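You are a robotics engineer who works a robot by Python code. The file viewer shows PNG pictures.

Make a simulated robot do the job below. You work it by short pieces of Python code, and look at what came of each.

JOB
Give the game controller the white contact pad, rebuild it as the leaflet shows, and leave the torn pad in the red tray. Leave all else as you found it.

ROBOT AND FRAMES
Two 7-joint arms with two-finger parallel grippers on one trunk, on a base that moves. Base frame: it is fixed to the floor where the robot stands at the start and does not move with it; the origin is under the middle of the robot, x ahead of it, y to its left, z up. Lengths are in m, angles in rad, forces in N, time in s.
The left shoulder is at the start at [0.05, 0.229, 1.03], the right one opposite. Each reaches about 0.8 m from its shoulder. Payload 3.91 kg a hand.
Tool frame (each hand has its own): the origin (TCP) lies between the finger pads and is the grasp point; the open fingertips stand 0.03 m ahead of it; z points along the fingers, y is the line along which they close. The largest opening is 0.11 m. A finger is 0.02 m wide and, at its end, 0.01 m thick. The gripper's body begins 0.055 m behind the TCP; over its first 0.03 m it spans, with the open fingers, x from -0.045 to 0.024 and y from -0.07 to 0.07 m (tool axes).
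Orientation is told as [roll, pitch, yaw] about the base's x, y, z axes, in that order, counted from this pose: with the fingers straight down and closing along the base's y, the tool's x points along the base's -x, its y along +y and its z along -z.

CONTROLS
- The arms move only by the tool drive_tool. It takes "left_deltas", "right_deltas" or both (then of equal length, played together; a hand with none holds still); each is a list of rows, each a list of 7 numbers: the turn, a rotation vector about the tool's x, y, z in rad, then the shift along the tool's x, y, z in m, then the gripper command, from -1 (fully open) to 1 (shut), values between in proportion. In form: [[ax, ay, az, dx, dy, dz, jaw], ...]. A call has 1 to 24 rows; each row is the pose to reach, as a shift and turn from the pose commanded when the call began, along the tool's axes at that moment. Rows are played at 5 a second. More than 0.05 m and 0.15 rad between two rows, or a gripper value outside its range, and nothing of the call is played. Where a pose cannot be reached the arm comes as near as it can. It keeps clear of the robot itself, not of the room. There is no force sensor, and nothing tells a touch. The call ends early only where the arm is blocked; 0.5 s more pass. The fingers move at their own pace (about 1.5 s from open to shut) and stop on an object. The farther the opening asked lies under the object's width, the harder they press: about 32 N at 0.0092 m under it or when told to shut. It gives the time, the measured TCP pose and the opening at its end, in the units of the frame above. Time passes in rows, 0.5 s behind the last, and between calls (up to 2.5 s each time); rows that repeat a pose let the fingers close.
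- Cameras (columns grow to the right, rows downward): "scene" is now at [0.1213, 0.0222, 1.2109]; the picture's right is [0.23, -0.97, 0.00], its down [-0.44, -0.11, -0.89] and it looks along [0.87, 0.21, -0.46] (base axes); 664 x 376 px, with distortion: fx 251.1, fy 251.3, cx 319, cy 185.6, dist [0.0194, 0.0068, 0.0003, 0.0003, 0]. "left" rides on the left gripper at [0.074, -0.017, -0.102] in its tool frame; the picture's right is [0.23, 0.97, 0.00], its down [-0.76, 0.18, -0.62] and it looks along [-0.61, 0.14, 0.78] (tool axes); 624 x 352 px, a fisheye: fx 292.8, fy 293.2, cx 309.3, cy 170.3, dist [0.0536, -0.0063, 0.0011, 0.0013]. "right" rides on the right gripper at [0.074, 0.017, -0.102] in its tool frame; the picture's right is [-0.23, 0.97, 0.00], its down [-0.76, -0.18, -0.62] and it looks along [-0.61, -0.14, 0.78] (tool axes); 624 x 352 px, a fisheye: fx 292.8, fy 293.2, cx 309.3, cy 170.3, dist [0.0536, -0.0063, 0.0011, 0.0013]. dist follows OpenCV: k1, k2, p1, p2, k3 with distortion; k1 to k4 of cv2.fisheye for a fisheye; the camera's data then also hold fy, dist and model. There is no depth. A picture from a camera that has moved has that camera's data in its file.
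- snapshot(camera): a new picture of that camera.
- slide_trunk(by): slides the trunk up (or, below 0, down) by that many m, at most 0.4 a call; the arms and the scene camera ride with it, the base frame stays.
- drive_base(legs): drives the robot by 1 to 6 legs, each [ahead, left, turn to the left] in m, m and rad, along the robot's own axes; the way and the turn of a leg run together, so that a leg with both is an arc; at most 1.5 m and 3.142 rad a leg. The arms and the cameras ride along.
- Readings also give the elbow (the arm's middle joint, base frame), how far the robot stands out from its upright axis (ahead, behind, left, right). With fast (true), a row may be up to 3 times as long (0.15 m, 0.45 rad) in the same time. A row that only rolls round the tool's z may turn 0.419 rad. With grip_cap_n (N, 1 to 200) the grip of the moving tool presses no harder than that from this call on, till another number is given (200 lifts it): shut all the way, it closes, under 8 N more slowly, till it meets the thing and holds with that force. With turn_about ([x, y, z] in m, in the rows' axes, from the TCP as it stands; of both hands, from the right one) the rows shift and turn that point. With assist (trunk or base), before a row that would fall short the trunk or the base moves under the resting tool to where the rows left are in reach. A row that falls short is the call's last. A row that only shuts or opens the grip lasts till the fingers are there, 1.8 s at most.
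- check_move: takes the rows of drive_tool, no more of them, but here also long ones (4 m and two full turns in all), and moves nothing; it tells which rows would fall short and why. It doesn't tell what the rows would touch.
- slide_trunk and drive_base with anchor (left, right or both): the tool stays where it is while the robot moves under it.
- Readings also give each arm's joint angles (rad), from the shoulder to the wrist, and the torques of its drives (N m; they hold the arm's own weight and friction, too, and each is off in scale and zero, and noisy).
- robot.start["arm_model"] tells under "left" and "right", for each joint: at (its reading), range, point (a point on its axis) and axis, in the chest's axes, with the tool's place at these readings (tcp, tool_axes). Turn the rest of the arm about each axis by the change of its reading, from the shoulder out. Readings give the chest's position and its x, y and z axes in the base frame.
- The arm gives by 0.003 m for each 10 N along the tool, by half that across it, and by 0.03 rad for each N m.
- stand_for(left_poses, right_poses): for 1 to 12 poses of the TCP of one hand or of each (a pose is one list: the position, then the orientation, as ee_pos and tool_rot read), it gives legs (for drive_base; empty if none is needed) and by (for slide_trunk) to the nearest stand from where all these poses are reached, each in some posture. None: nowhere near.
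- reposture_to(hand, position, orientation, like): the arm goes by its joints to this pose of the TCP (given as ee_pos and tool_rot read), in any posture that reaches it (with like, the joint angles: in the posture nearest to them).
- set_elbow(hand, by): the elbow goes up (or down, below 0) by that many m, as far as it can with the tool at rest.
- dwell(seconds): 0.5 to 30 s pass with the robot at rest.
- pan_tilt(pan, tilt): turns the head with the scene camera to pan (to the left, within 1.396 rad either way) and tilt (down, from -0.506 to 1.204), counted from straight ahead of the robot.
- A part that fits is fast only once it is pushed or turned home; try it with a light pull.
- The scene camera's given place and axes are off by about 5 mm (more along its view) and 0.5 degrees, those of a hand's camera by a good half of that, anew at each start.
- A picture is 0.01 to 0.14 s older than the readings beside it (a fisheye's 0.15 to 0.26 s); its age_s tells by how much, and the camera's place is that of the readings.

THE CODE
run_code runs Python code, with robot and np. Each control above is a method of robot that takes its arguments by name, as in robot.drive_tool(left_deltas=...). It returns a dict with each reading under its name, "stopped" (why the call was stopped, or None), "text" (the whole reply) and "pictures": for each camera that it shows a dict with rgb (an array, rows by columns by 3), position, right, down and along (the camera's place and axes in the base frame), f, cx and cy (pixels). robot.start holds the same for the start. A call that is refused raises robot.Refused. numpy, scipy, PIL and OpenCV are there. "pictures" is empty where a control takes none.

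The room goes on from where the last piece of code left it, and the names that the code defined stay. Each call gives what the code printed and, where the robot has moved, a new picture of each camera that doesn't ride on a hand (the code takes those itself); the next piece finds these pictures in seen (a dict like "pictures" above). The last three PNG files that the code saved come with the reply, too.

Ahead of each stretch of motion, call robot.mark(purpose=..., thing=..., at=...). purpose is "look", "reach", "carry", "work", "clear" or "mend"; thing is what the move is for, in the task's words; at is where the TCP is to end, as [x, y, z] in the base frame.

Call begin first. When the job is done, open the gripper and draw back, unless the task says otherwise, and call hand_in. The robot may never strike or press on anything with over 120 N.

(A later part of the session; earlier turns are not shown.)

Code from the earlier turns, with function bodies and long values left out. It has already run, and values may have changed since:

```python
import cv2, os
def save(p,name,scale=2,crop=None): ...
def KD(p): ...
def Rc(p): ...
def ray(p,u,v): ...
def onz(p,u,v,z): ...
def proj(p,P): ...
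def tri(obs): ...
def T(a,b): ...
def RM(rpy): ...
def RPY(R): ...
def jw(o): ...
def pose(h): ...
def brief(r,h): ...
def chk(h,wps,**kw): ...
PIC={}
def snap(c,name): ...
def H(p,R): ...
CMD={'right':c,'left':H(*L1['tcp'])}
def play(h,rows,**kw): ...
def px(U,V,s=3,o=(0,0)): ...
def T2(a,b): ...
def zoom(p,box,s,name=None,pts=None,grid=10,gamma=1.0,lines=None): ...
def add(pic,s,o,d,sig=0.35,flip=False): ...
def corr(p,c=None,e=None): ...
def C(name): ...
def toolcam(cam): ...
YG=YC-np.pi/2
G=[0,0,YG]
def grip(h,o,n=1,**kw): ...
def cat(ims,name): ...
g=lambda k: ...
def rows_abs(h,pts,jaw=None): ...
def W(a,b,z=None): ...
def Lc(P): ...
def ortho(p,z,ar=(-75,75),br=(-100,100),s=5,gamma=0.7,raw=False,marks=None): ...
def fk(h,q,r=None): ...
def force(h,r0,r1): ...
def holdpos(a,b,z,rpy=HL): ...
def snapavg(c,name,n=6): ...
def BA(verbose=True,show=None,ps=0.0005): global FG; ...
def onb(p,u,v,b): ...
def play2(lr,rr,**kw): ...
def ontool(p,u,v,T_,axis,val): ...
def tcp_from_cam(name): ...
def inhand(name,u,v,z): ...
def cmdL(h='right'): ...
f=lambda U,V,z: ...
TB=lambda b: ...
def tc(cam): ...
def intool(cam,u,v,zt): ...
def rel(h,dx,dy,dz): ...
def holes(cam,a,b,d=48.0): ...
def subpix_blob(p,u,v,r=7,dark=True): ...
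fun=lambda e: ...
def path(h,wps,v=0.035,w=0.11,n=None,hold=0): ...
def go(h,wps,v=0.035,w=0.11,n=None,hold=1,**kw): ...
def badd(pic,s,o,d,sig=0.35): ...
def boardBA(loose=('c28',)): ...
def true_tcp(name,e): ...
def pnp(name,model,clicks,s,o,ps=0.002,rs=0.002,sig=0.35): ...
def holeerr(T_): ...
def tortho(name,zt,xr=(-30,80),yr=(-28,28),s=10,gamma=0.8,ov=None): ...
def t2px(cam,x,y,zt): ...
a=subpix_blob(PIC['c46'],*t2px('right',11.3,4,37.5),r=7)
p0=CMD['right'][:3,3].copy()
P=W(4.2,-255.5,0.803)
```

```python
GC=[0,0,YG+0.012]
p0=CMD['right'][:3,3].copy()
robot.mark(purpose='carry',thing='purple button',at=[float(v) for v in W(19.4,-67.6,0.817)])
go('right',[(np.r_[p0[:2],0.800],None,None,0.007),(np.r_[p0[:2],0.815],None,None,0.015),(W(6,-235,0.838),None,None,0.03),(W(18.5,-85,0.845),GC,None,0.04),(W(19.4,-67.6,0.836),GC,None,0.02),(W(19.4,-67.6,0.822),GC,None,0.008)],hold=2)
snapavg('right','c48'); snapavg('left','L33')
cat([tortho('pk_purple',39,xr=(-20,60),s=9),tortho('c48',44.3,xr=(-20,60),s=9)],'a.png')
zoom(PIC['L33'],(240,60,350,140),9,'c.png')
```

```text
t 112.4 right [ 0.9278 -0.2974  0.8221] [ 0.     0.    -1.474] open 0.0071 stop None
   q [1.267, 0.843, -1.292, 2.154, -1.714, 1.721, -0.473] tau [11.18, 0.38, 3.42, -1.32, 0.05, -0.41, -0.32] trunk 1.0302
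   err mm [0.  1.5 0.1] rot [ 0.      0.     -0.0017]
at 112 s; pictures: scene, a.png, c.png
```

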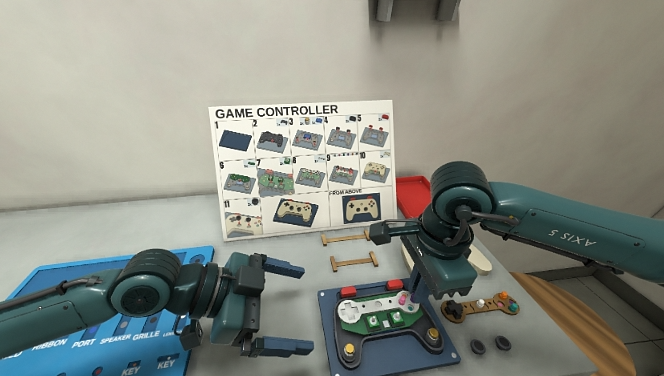

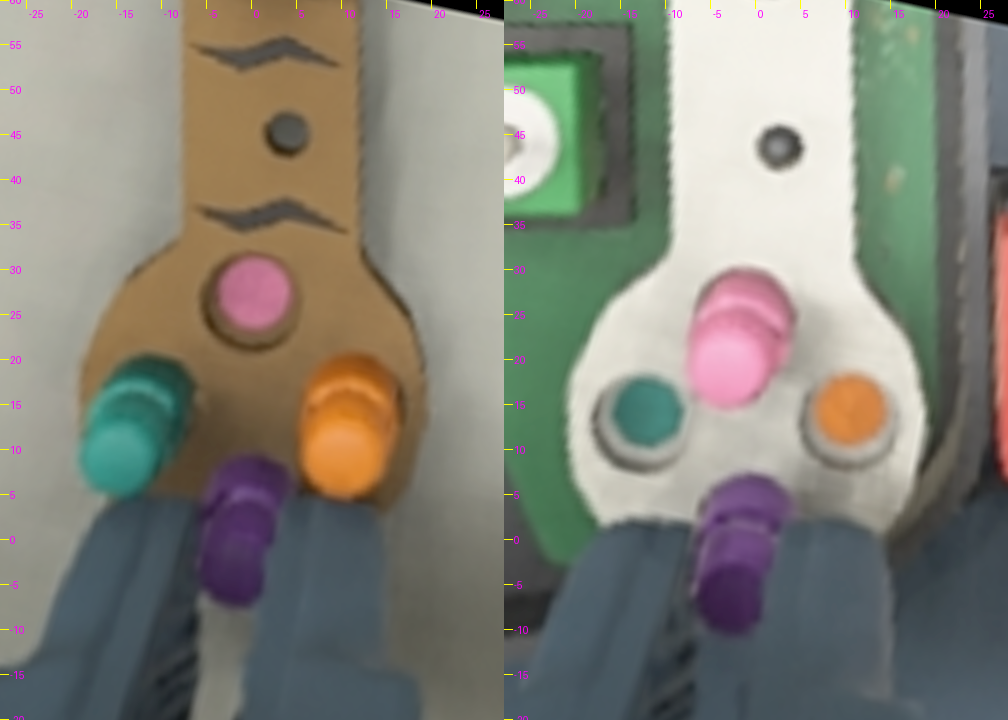

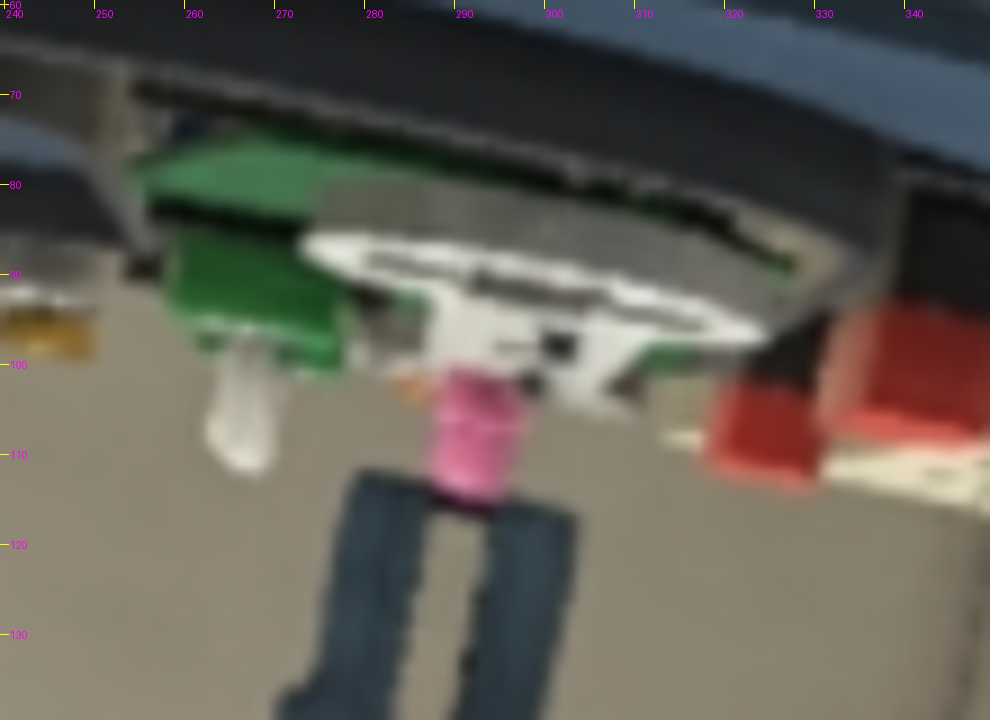

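```python
go('right',[(rel('right',-1.6,-1.2,1.5),None,None)],hold=2)
snapavg('right','c49'); snapavg('left','L34')
cat([tortho('pk_purple',39,xr=(-20,60),s=9),tortho('c49',43,xr=(-20,60),s=9)],'a.png')
zoom(PIC['L34'],(240,60,350,140),9,'c.png')
```

```text
t 113.3 right [ 0.9258 -0.3001  0.819 ] [ 0.002  0.    -1.474] open 0.0071 stop None
   q [1.262, 0.853, -1.292, 2.162, -1.719, 1.716, -0.475] tau [11.17, 1.47, 3.87, -1.0, 0.03, -0.02, -0.33] trunk 1.0301
   err mm [-1.   0.5 -1.5] rot [ 0.0002 -0.002  -0.0017]
at 113 s; pictures: scene, a.png, c.png
```

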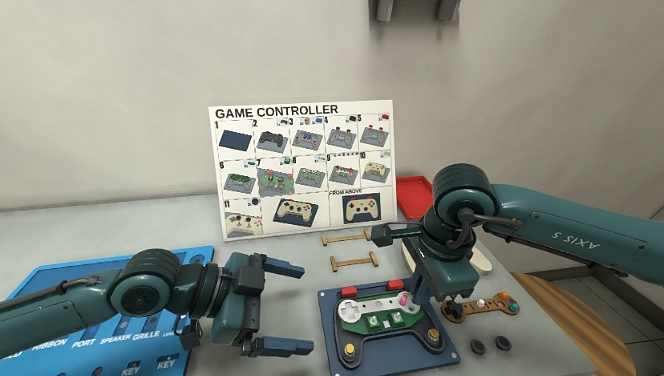

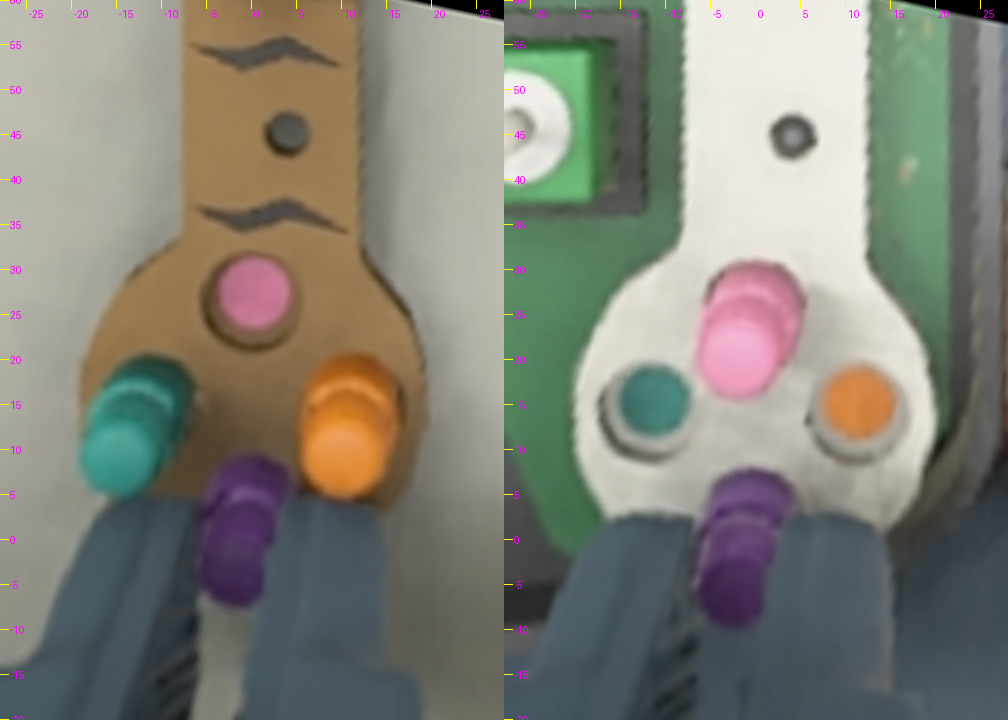

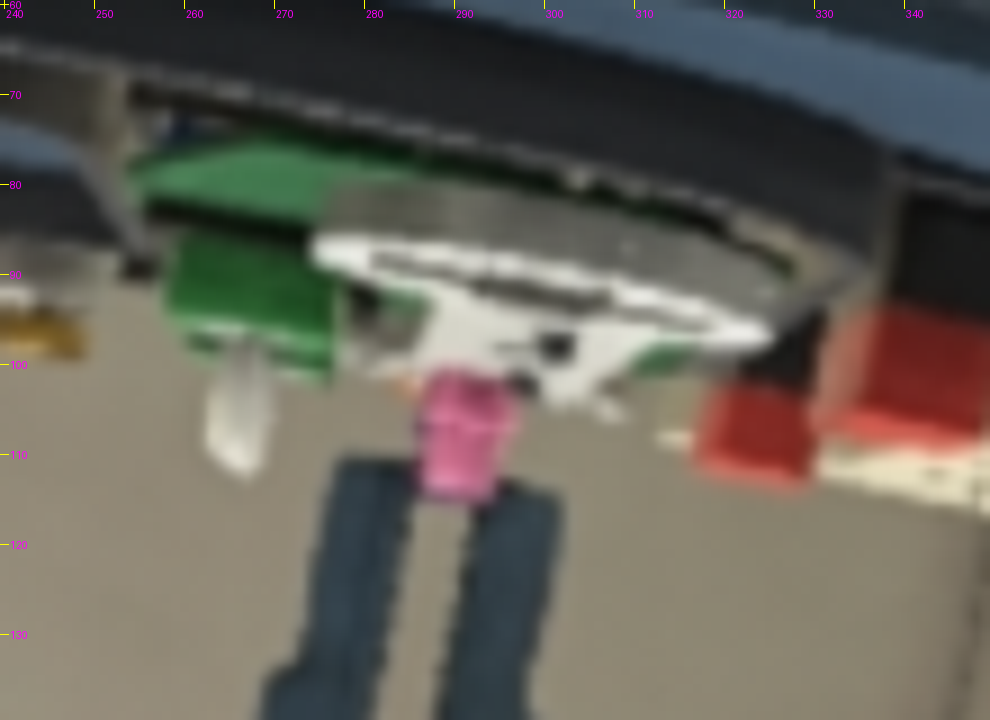

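```python
cat([tortho('pk_purple',37,xr=(-15,50),yr=(-22,22),s=11),tortho('c49',38.5,xr=(-15,50),yr=(-22,22),s=11)],'a.png')
cat([zoom(PIC['c48'],(280,70,340,150),8),zoom(PIC['c49'],(280,70,340,150),8)],'b.png')
```

```text
at 113 s; pictures: a.png, b.png
```

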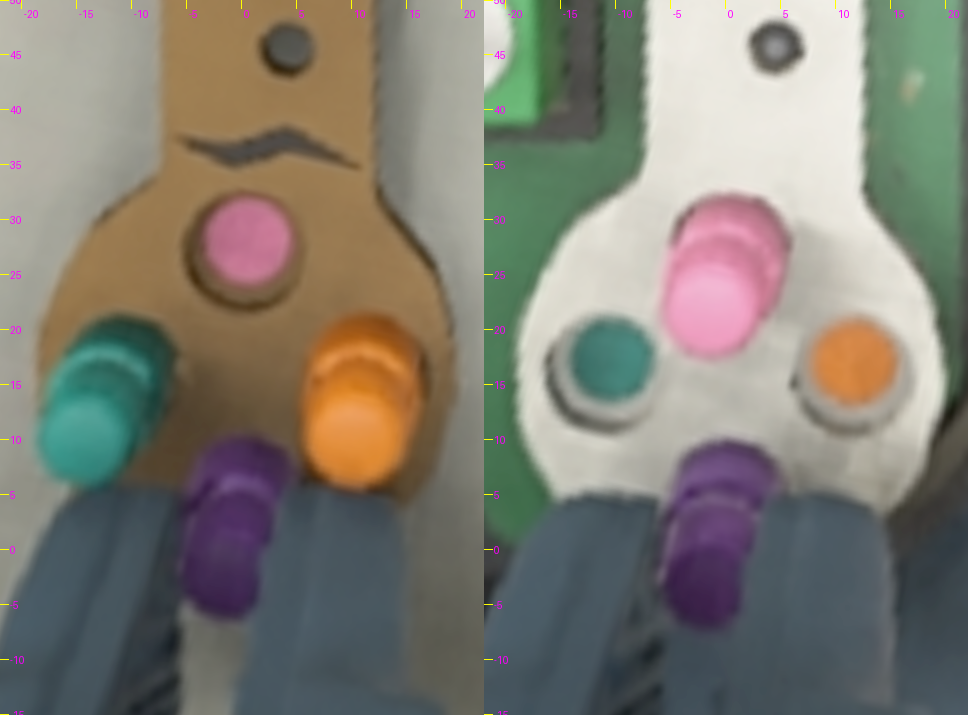

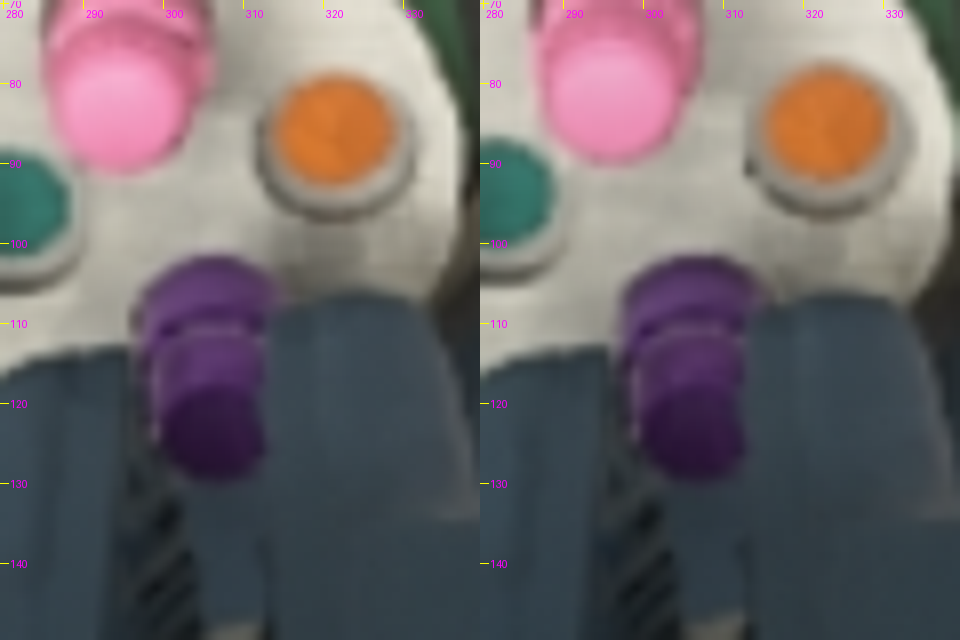

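```python
tgt=rel('right',0,0.3,4.0)
robot.mark(purpose='work',thing='purple button',at=[float(v) for v in tgt])
go('right',[(tgt,None,None,0.002)],hold=2)
snapavg('right','c50'); snapavg('left','L35')
cat([tortho('pk_purple',37,xr=(-15,50),yr=(-22,22),s=11),tortho('c50',37,xr=(-15,50),yr=(-22,22),s=11)],'a.png')
zoom(PIC['L35'],(240,60,350,140),9,'c.png')
```

```text
t 114.4 right [ 0.9265 -0.2988  0.8181] [ 0.     0.    -1.473] open 0.0071 stop None
   q [1.258, 0.853, -1.293, 2.159, -1.721, 1.714, -0.48] tau [10.1, 0.43, 3.24, -1.81, -0.17, -0.3, -0.37] trunk 1.0302
   err mm [-0.6  1.8  1.6] rot [ 0.      0.     -0.0007]
at 114 s; pictures: scene, a.png, c.png
```

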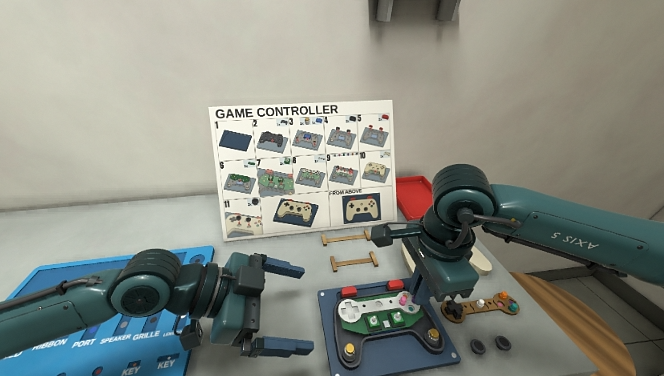

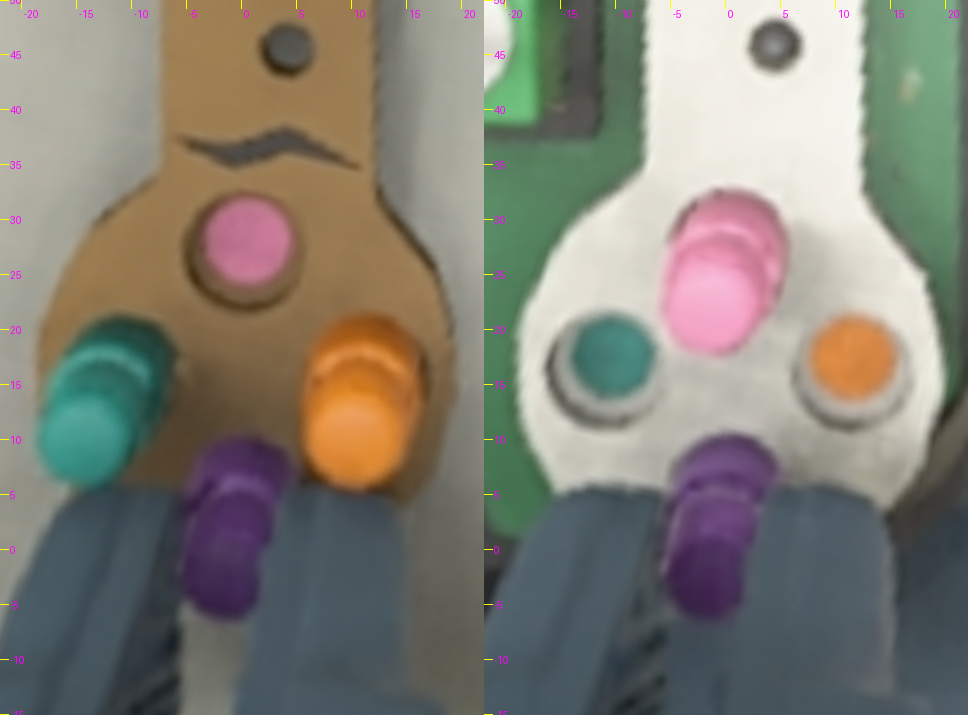

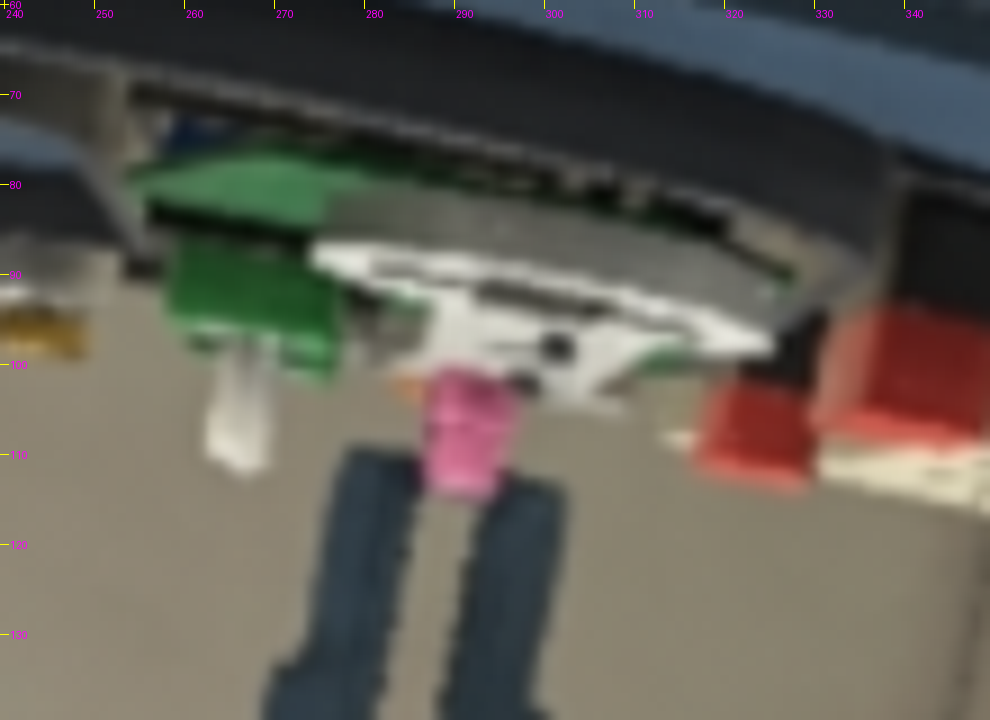

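```python
p0=CMD['right'][:3,3].copy()
robot.mark(purpose='clear',thing='purple button',at=[float(p0[0]),float(p0[1]),0.84])
grip('right',0.016)
robot.mark(purpose='reach',thing='white home button',at=[float(v) for v in W(7.2,-191.2,0.7935)])
go('right',[(np.r_[p0[:2],0.832],None,None,0.012),(W(16,-90,0.842),None,None,0.03),(W(8,-178,0.832),G,None,0.045),(W(7.2,-191.2,0.818),G,None,0.025),(W(7.2,-191.2,0.803),G,None,0.012)],hold=2)
snapavg('right','c51'); snapavg('left','L36')
cat([tortho('c51',46,xr=(-15,60),yr=(-22,22),s=10),tortho('c51',32,xr=(-15,60),yr=(-22,22),s=10)],'a.png')
zoom(PIC['L36'],(240,60,350,140),9,'c.png')
zoom(snapavg('scene','S19'),(315,270,535,376),5,'b.png')
```

```text
t 115.0 right [ 0.9259 -0.2989  0.8179] [ 0.     0.    -1.473] open 0.0159 stop None
   q [1.255, 0.853, -1.297, 2.159, -1.724, 1.71, -0.48] tau [11.2, -0.01, 4.03, -1.26, 0.02, -0.16, -0.28] trunk 1.03
   err mm [-1.2  1.7  1.4] rot [ 0.      0.     -0.0007]
t 116.9 right [ 0.9275 -0.4221  0.8042] [ 0.003  0.002 -1.481] open 0.0159 stop None
   q [1.173, 1.208, -1.243, 2.112, -1.714, 1.6, -0.859] tau [9.41, 2.89, 4.67, -0.64, -0.02, -0.18, -0.32] trunk 1.0301
   err mm [1.2 1.  1.2] rot [ 0.0023 -0.0028  0.0033]
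at 117 s; pictures: scene, a.png, c.png, b.png
```

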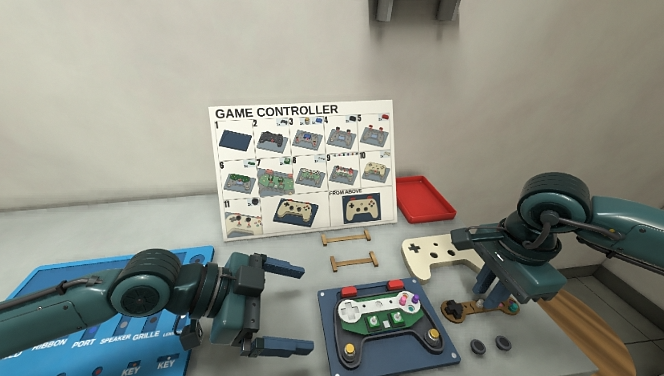

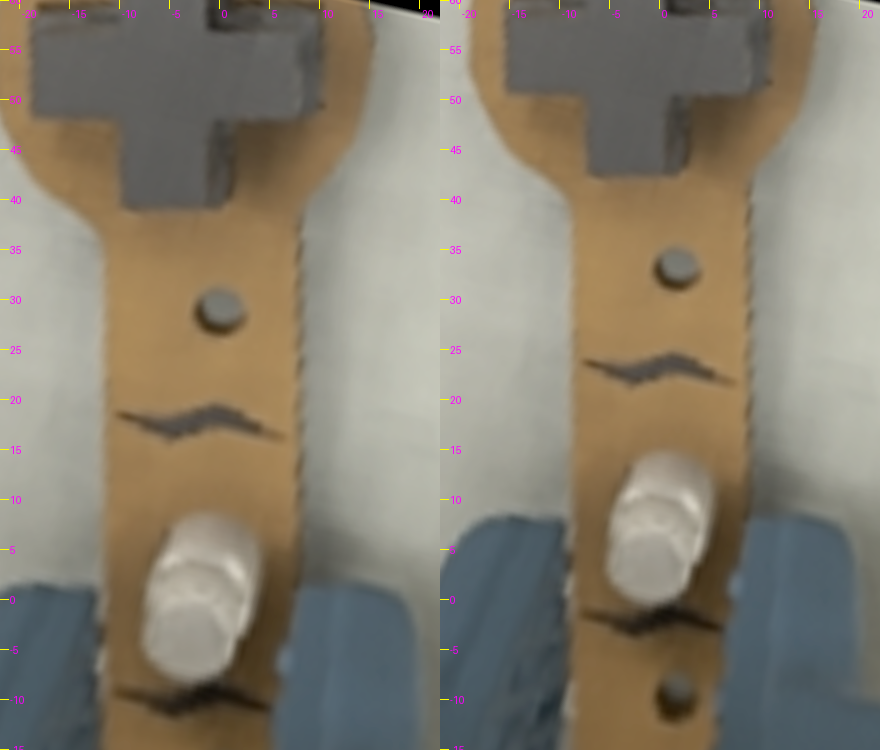

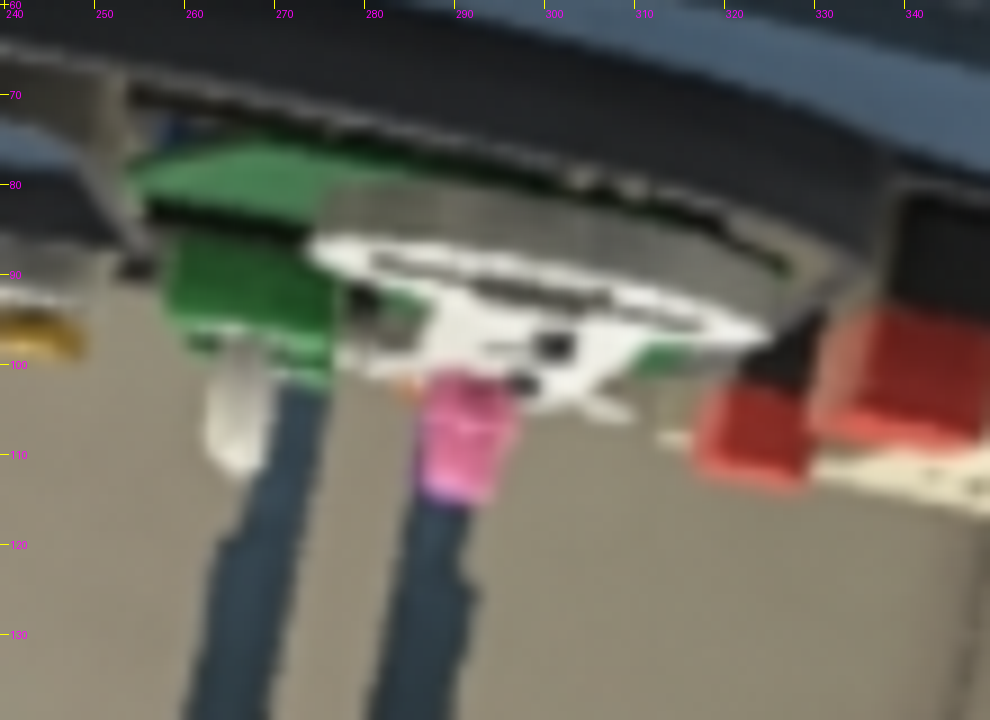

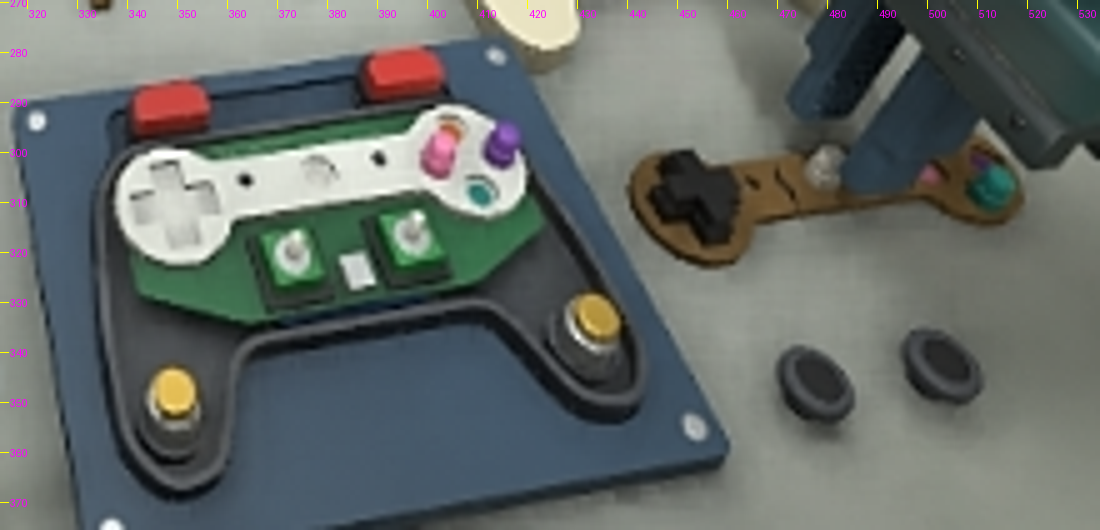

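```python
go('right',[(rel('right',-0.5,-0.8,10.0),None,None,0.005)],hold=0)
grip('right',0.0,grip_cap_n=10)
snapavg('right','pk_home')
cat([tortho('pk_home',37,xr=(-15,60),yr=(-22,22),s=10),tortho('pk_home',23,xr=(-15,60),yr=(-22,22),s=10)],'a.png')
```

```text
t 117.8 right [ 0.9237 -0.4223  0.7903] [ 0.003  0.002 -1.482] open 0.0159 stop None
   q [1.148, 1.216, -1.255, 2.117, -1.737, 1.573, -0.86] tau [9.15, 3.04, 4.32, -0.28, 0.03, -0.2, -0.38] trunk 1.0301
   err mm [-1.8  1.3 -2.7] rot [ 0.0023 -0.0028  0.0023]
t 118.8 right [ 0.9237 -0.4223  0.7903] [ 0.003  0.002 -1.481] open 0.0075 stop None
   q [1.148, 1.218, -1.255, 2.117, -1.737, 1.571, -0.86] tau [9.24, 2.04, 3.98, -1.0, 0.15, -0.07, -0.29] trunk 1.0301
   err mm [-1.8  1.3 -2.7] rot [ 0.0023 -0.0028  0.0033]
at 119 s; pictures: scene, a.png
```

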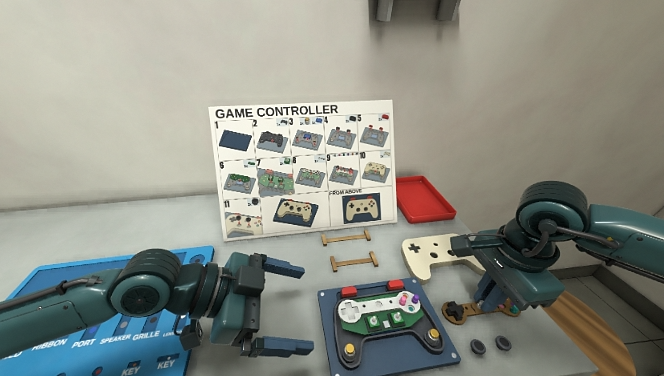

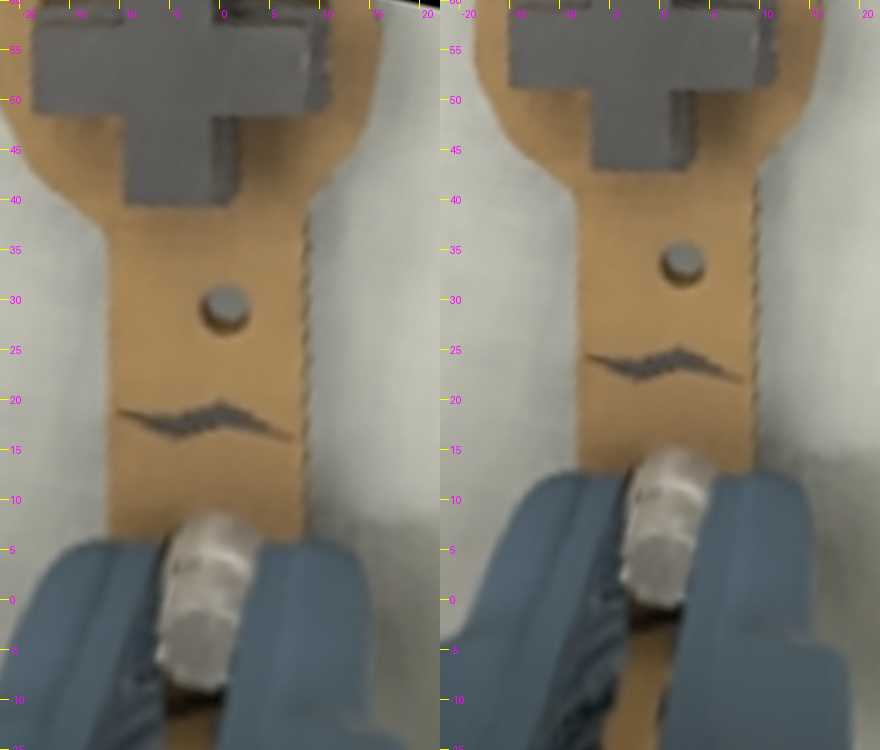

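```python
p0=CMD['right'][:3,3].copy()
A_,B_=21.6,-3.9
robot.mark(purpose='carry',thing='white home button',at=[float(v) for v in W(A_,B_,0.814)])
go('right',[(np.r_[p0[:2],0.800],None,None,0.007),(np.r_[p0[:2],0.816],None,None,0.016),(W(9,-172,0.84),None,None,0.03),(W(20.5,-22,0.847),GC,None,0.04),(W(A_,B_,0.838),GC,None,0.02),(W(A_,B_,0.8225),GC,None,0.008)],hold=2)
snapavg('right','c52'); snapavg('left','L37')
cat([tortho('pk_home',35.5,xr=(-15,60),yr=(-22,22),s=10),tortho('c52',42,xr=(-15,60),yr=(-22,22),s=10)],'a.png')
zoom(PIC['L37'],(240,60,350,140),9,'c.png')
```

```text
t 121.6 right [ 0.9251 -0.2349  0.821 ] [ 0.002  0.    -1.472] open 0.0075 stop None
   q [1.304, 0.641, -1.335, 2.117, -1.719, 1.742, -0.309] tau [12.21, 0.21, 4.36, -0.66, 0.12, -0.1, -0.28] trunk 1.027
   err mm [ 0.6  0.4 -1.5] rot [ 0.0002 -0.002   0.0003]
at 122 s; pictures: scene, a.png, c.png
```

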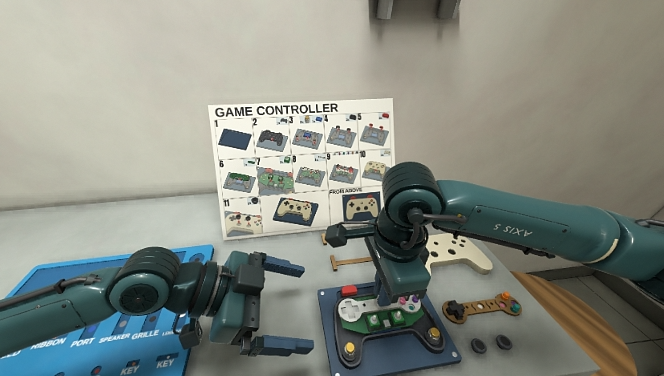

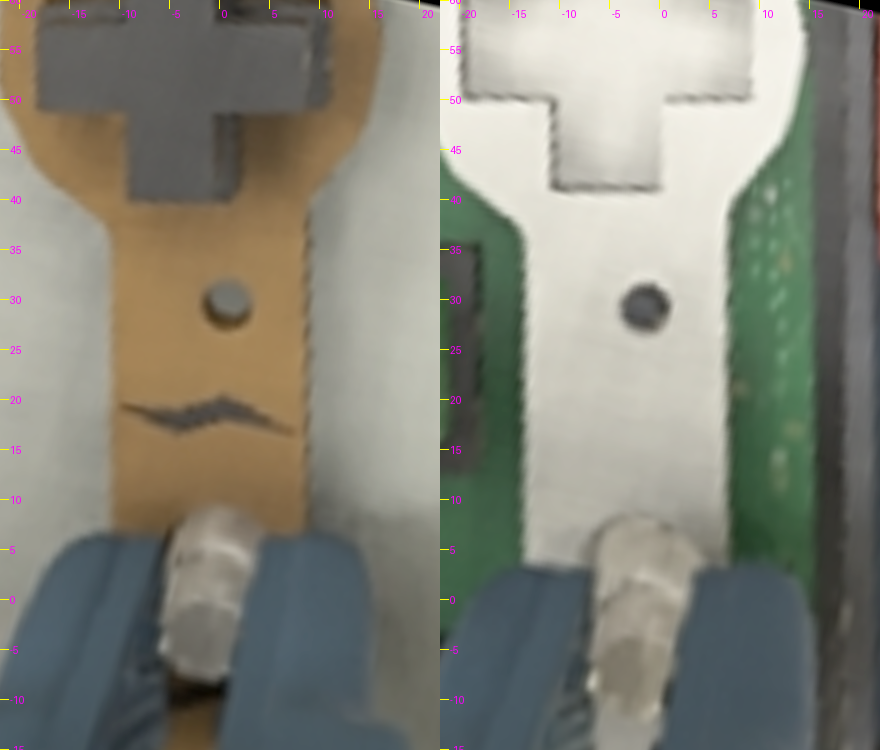

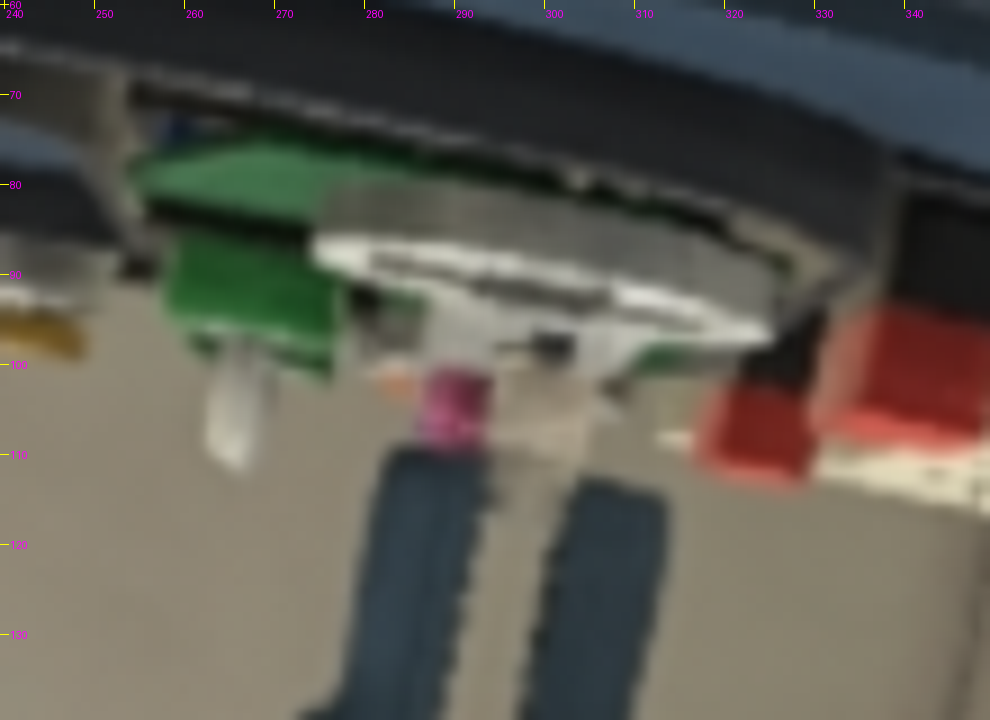

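```python
cat([zoom(PIC['pk_home'],(275,50,335,150),7),zoom(PIC['c52'],(275,50,335,150),7)],'b.png')
# scale between c51 and pk_home by ECC on the ortho pictures
def tor(name,zt,xr,yr,s):
    p=PIC[name]; q=tc(p['cam']); x=xr[1]-(np.arange(int((xr[1]-xr[0])*s))+.5)/s; y=yr[0]+(np.arange(int((yr[1]-yr[0])*s))+.5)/s
    X,Y=np.meshgrid(x,y,indexing='ij'); uv=proj(q,np.stack([X,Y,np.full(X.shape,zt)],-1).reshape(-1,3)/1000).reshape(*X.shape,2).astype(np.float32)
    return cv2.remap(p['rgb'],uv[...,0],uv[...,1],cv2.INTER_CUBIC)
a=tor('c51',46,(12,58),(-25,20),5); b=tor('pk_home',37,(12,58),(-25,20),5)
fa=(a[...,0].astype(np.float32)-a[...,2]); fb=(b[...,0].astype(np.float32)-b[...,2])
M=np.eye(2,3,dtype=np.float32); cc,M=cv2.findTransformECC(fa,fb,M,cv2.MOTION_AFFINE,(3,200,1e-6),None,3); print(cc,M)
cat([tortho('pk_home',37,xr=(-15,60),yr=(-22,22),s=10),tortho('c52',38.5,xr=(-15,60),yr=(-22,22),s=10)],'a.png')
```

```text
0.9972908731197866 [[ 1.0145115e+00 -1.3432772e-03  1.0622541e+00]
 [-3.7545024e-03  1.0115738e+00 -2.5460668e+00]]
at 122 s; pictures: b.png, a.png
```

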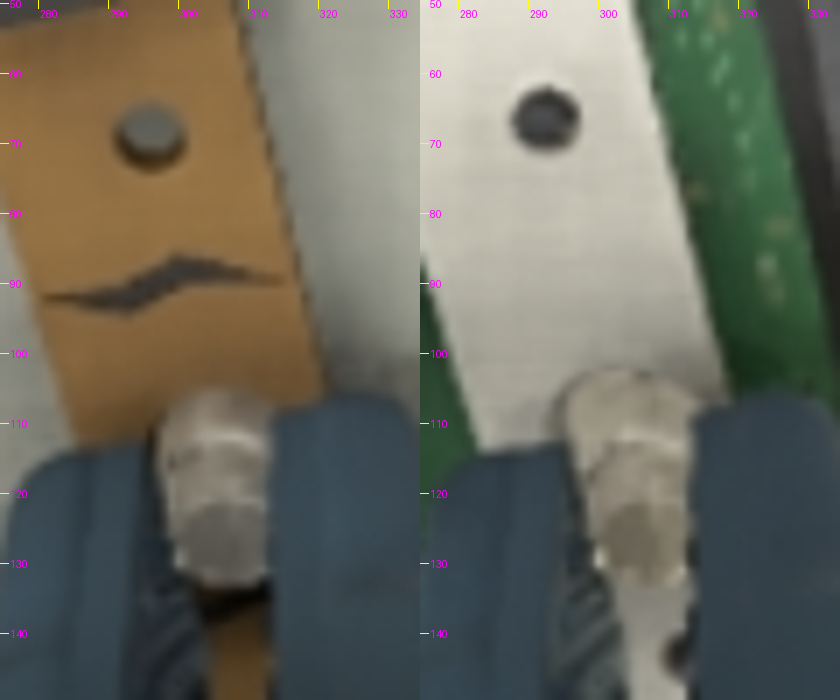

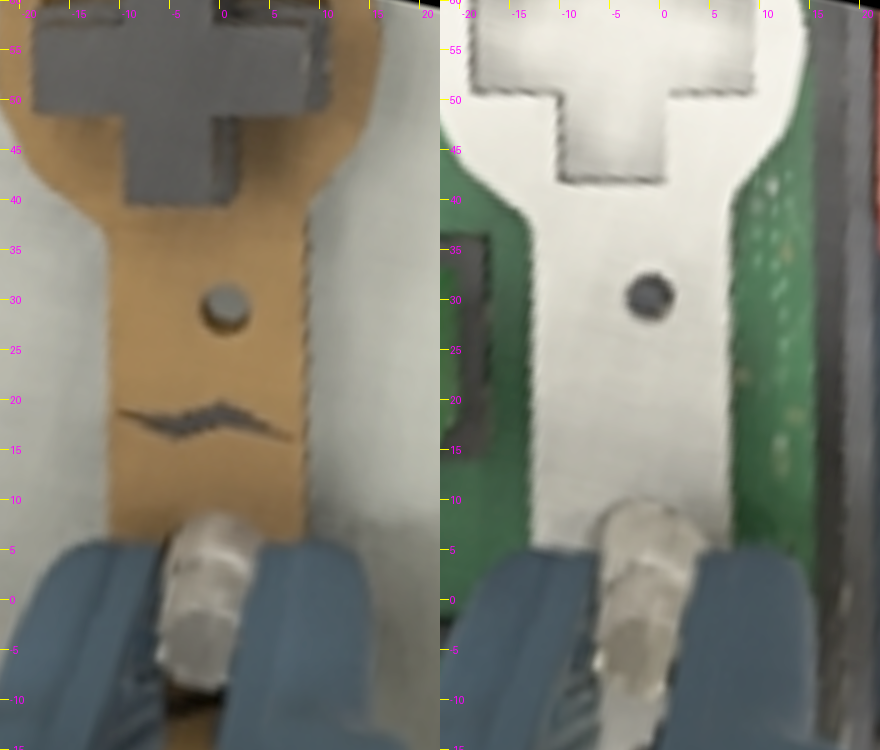

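```python
go('right',[(rel('right',0.5,-1.9,0),None,None)],hold=2)
snapavg('right','c53'); snapavg('left','L38')
cat([tortho('pk_home',35.2,xr=(-15,60),yr=(-22,22),s=10),tortho('c53',39,xr=(-15,60),yr=(-22,22),s=10)],'a.png')
zoom(PIC['L38'],(240,60,350,140),9,'c.png')
```

```text
t 122.5 right [ 0.9245 -0.2345  0.8206] [ 0.004  0.    -1.472] open 0.0075 stop None
   q [1.304, 0.642, -1.335, 2.126, -1.719, 1.742, -0.302] tau [11.42, -1.03, 4.81, -0.87, 0.05, -0.13, -0.36] trunk 1.027
   err mm [ 2.   0.5 -1.9] rot [ 0.0004 -0.004   0.0003]
at 123 s; pictures: scene, a.png, c.png
```

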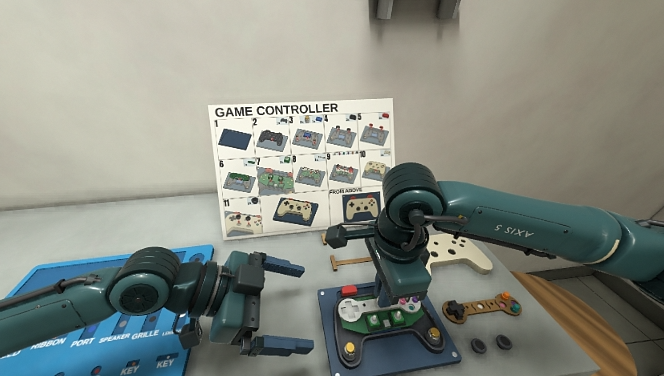

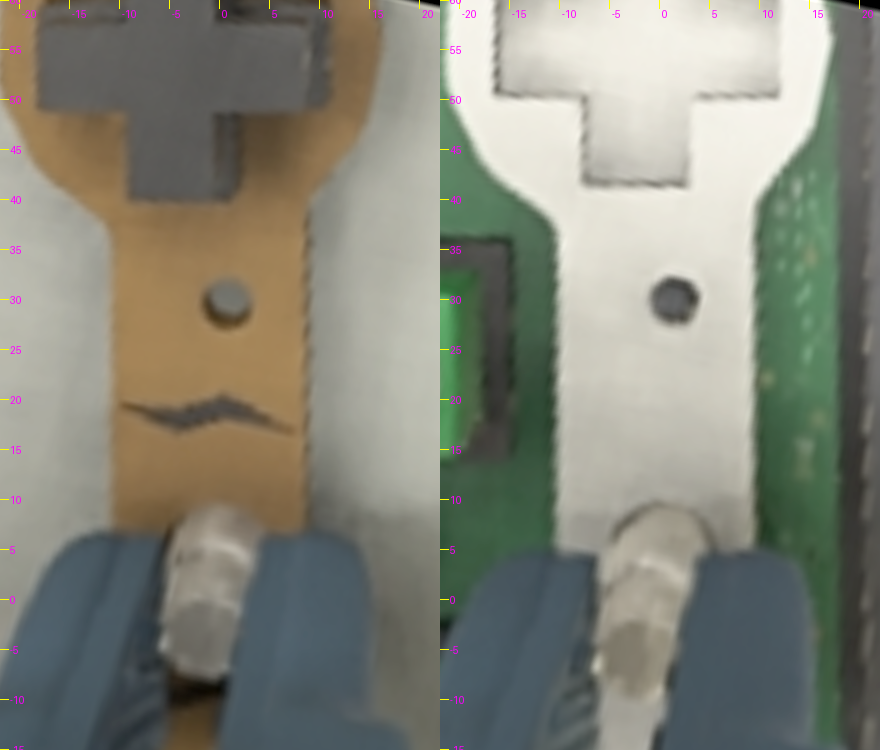

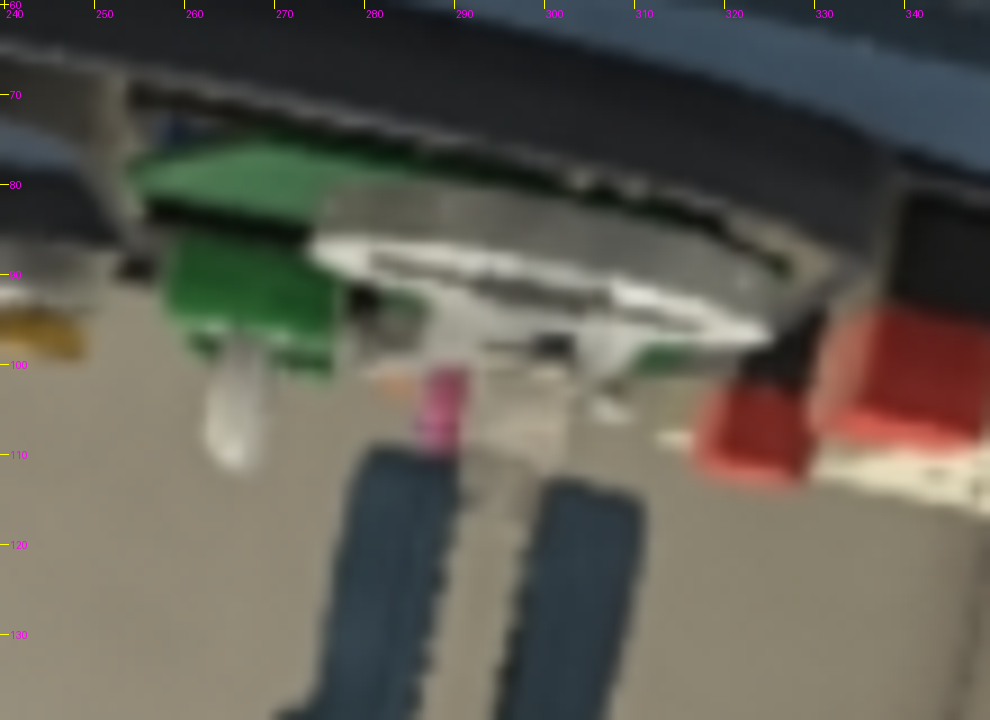

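```python
tgt=rel('right',0,0.5,8.0)
robot.mark(purpose='work',thing='white home button',at=[float(v) for v in tgt])
go('right',[(rel('right',0,0.5,1),None,None),(tgt,None,None,0.0025)],hold=2)
snapavg('right','c54'); snapavg('left','L39')
cat([tortho('pk_home',35.2,xr=(-15,60),yr=(-22,22),s=10),tortho('c54',35.2,xr=(-15,60),yr=(-22,22),s=10)],'a.png')
zoom(PIC['L39'],(240,60,350,140),9,'c.png')
```

```text
t 123.8 right [ 0.9221 -0.2336  0.8159] [ 6.000e-03  1.000e-03 -1.473e+00] open 0.0075 stop None
   q [1.293, 0.642, -1.344, 2.126, -1.735, 1.733, -0.302] tau [10.21, -0.14, 2.78, -1.25, -0.04, -0.35, -0.36] trunk 1.0271
   err mm [-0.9  1.3  1.4] rot [ 0.0016 -0.0059 -0.0007]
at 124 s; pictures: scene, a.png, c.png
```

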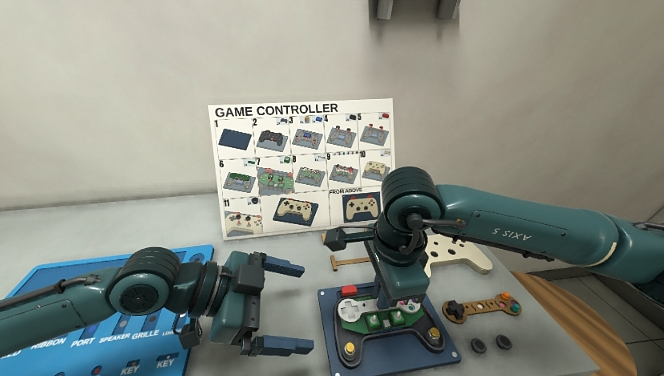

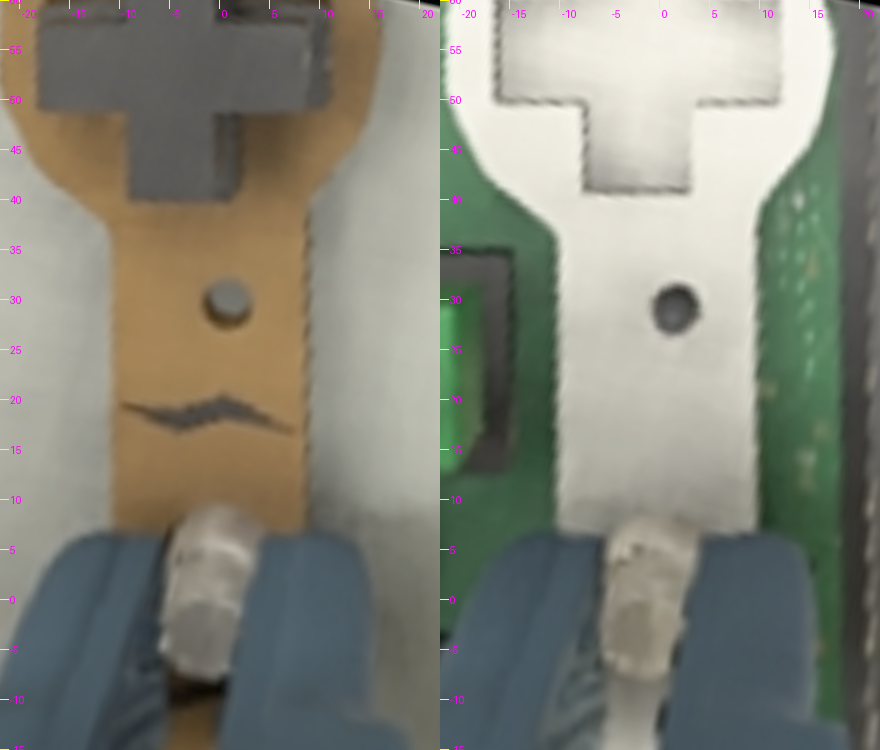

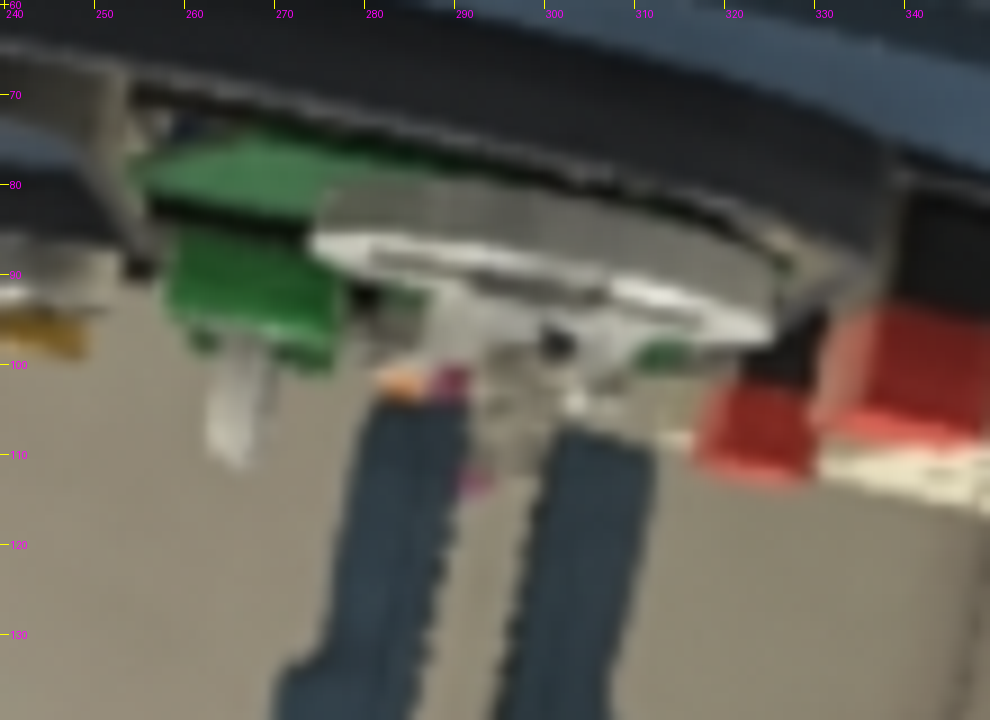

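```python
p0=CMD['right'][:3,3].copy()
robot.mark(purpose='clear',thing='white home button',at=[float(p0[0]),float(p0[1]),0.84])
grip('right',0.016)
A_,B_=3.3,-137.8
robot.mark(purpose='reach',thing='black D-pad',at=[float(v) for v in W(A_,B_,0.7935)])
go('right',[(np.r_[p0[:2],0.832],None,None,0.012),(W(18,-25,0.843),None,0.024,0.03),(W(4.5,-125,0.834),G,0.036,0.04),(W(A_,B_,0.818),G,None,0.025),(W(A_,B_,0.804),G,None,0.012)],hold=2)
snapavg('right','c55'); snapavg('left','L40')
cat([tortho('c55',46,xr=(-25,35),yr=(-24,24),s=10),tortho('c55',32,xr=(-25,35),yr=(-24,24),s=10)],'a.png')
zoom(PIC['L40'],(240,60,350,140),9,'c.png')
zoom(snapavg('scene','S20'),(315,270,535,376),5,'b.png')
```

```text
t 124.4 right [ 0.9236 -0.2339  0.8133] [-5.000e-03  1.000e-03 -1.472e+00] open 0.0159 stop None
   q [1.288, 0.641, -1.347, 2.119, -1.733, 1.731, -0.307] tau [11.94, -0.48, 4.54, -0.86, 0.09, -0.12, -0.29] trunk 1.0269
   err mm [ 0.6  1.  -1.2] rot [0.0005 0.0051 0.0003]
t 126.5 right [ 0.918  -0.3689  0.8037] [ 1.000e-03  0.000e+00 -1.482e+00] open 0.0356 stop None
   q [1.216, 1.091, -1.293, 2.183, -1.726, 1.632, -0.675] tau [10.04, 1.13, 4.38, -0.68, 0.15, -0.09, -0.3] trunk 1.0301
   err mm [ 0.2  1.3 -0.3] rot [ 0.0001 -0.001   0.0023]
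at 127 s; pictures: scene, a.png, c.png, b.png
```

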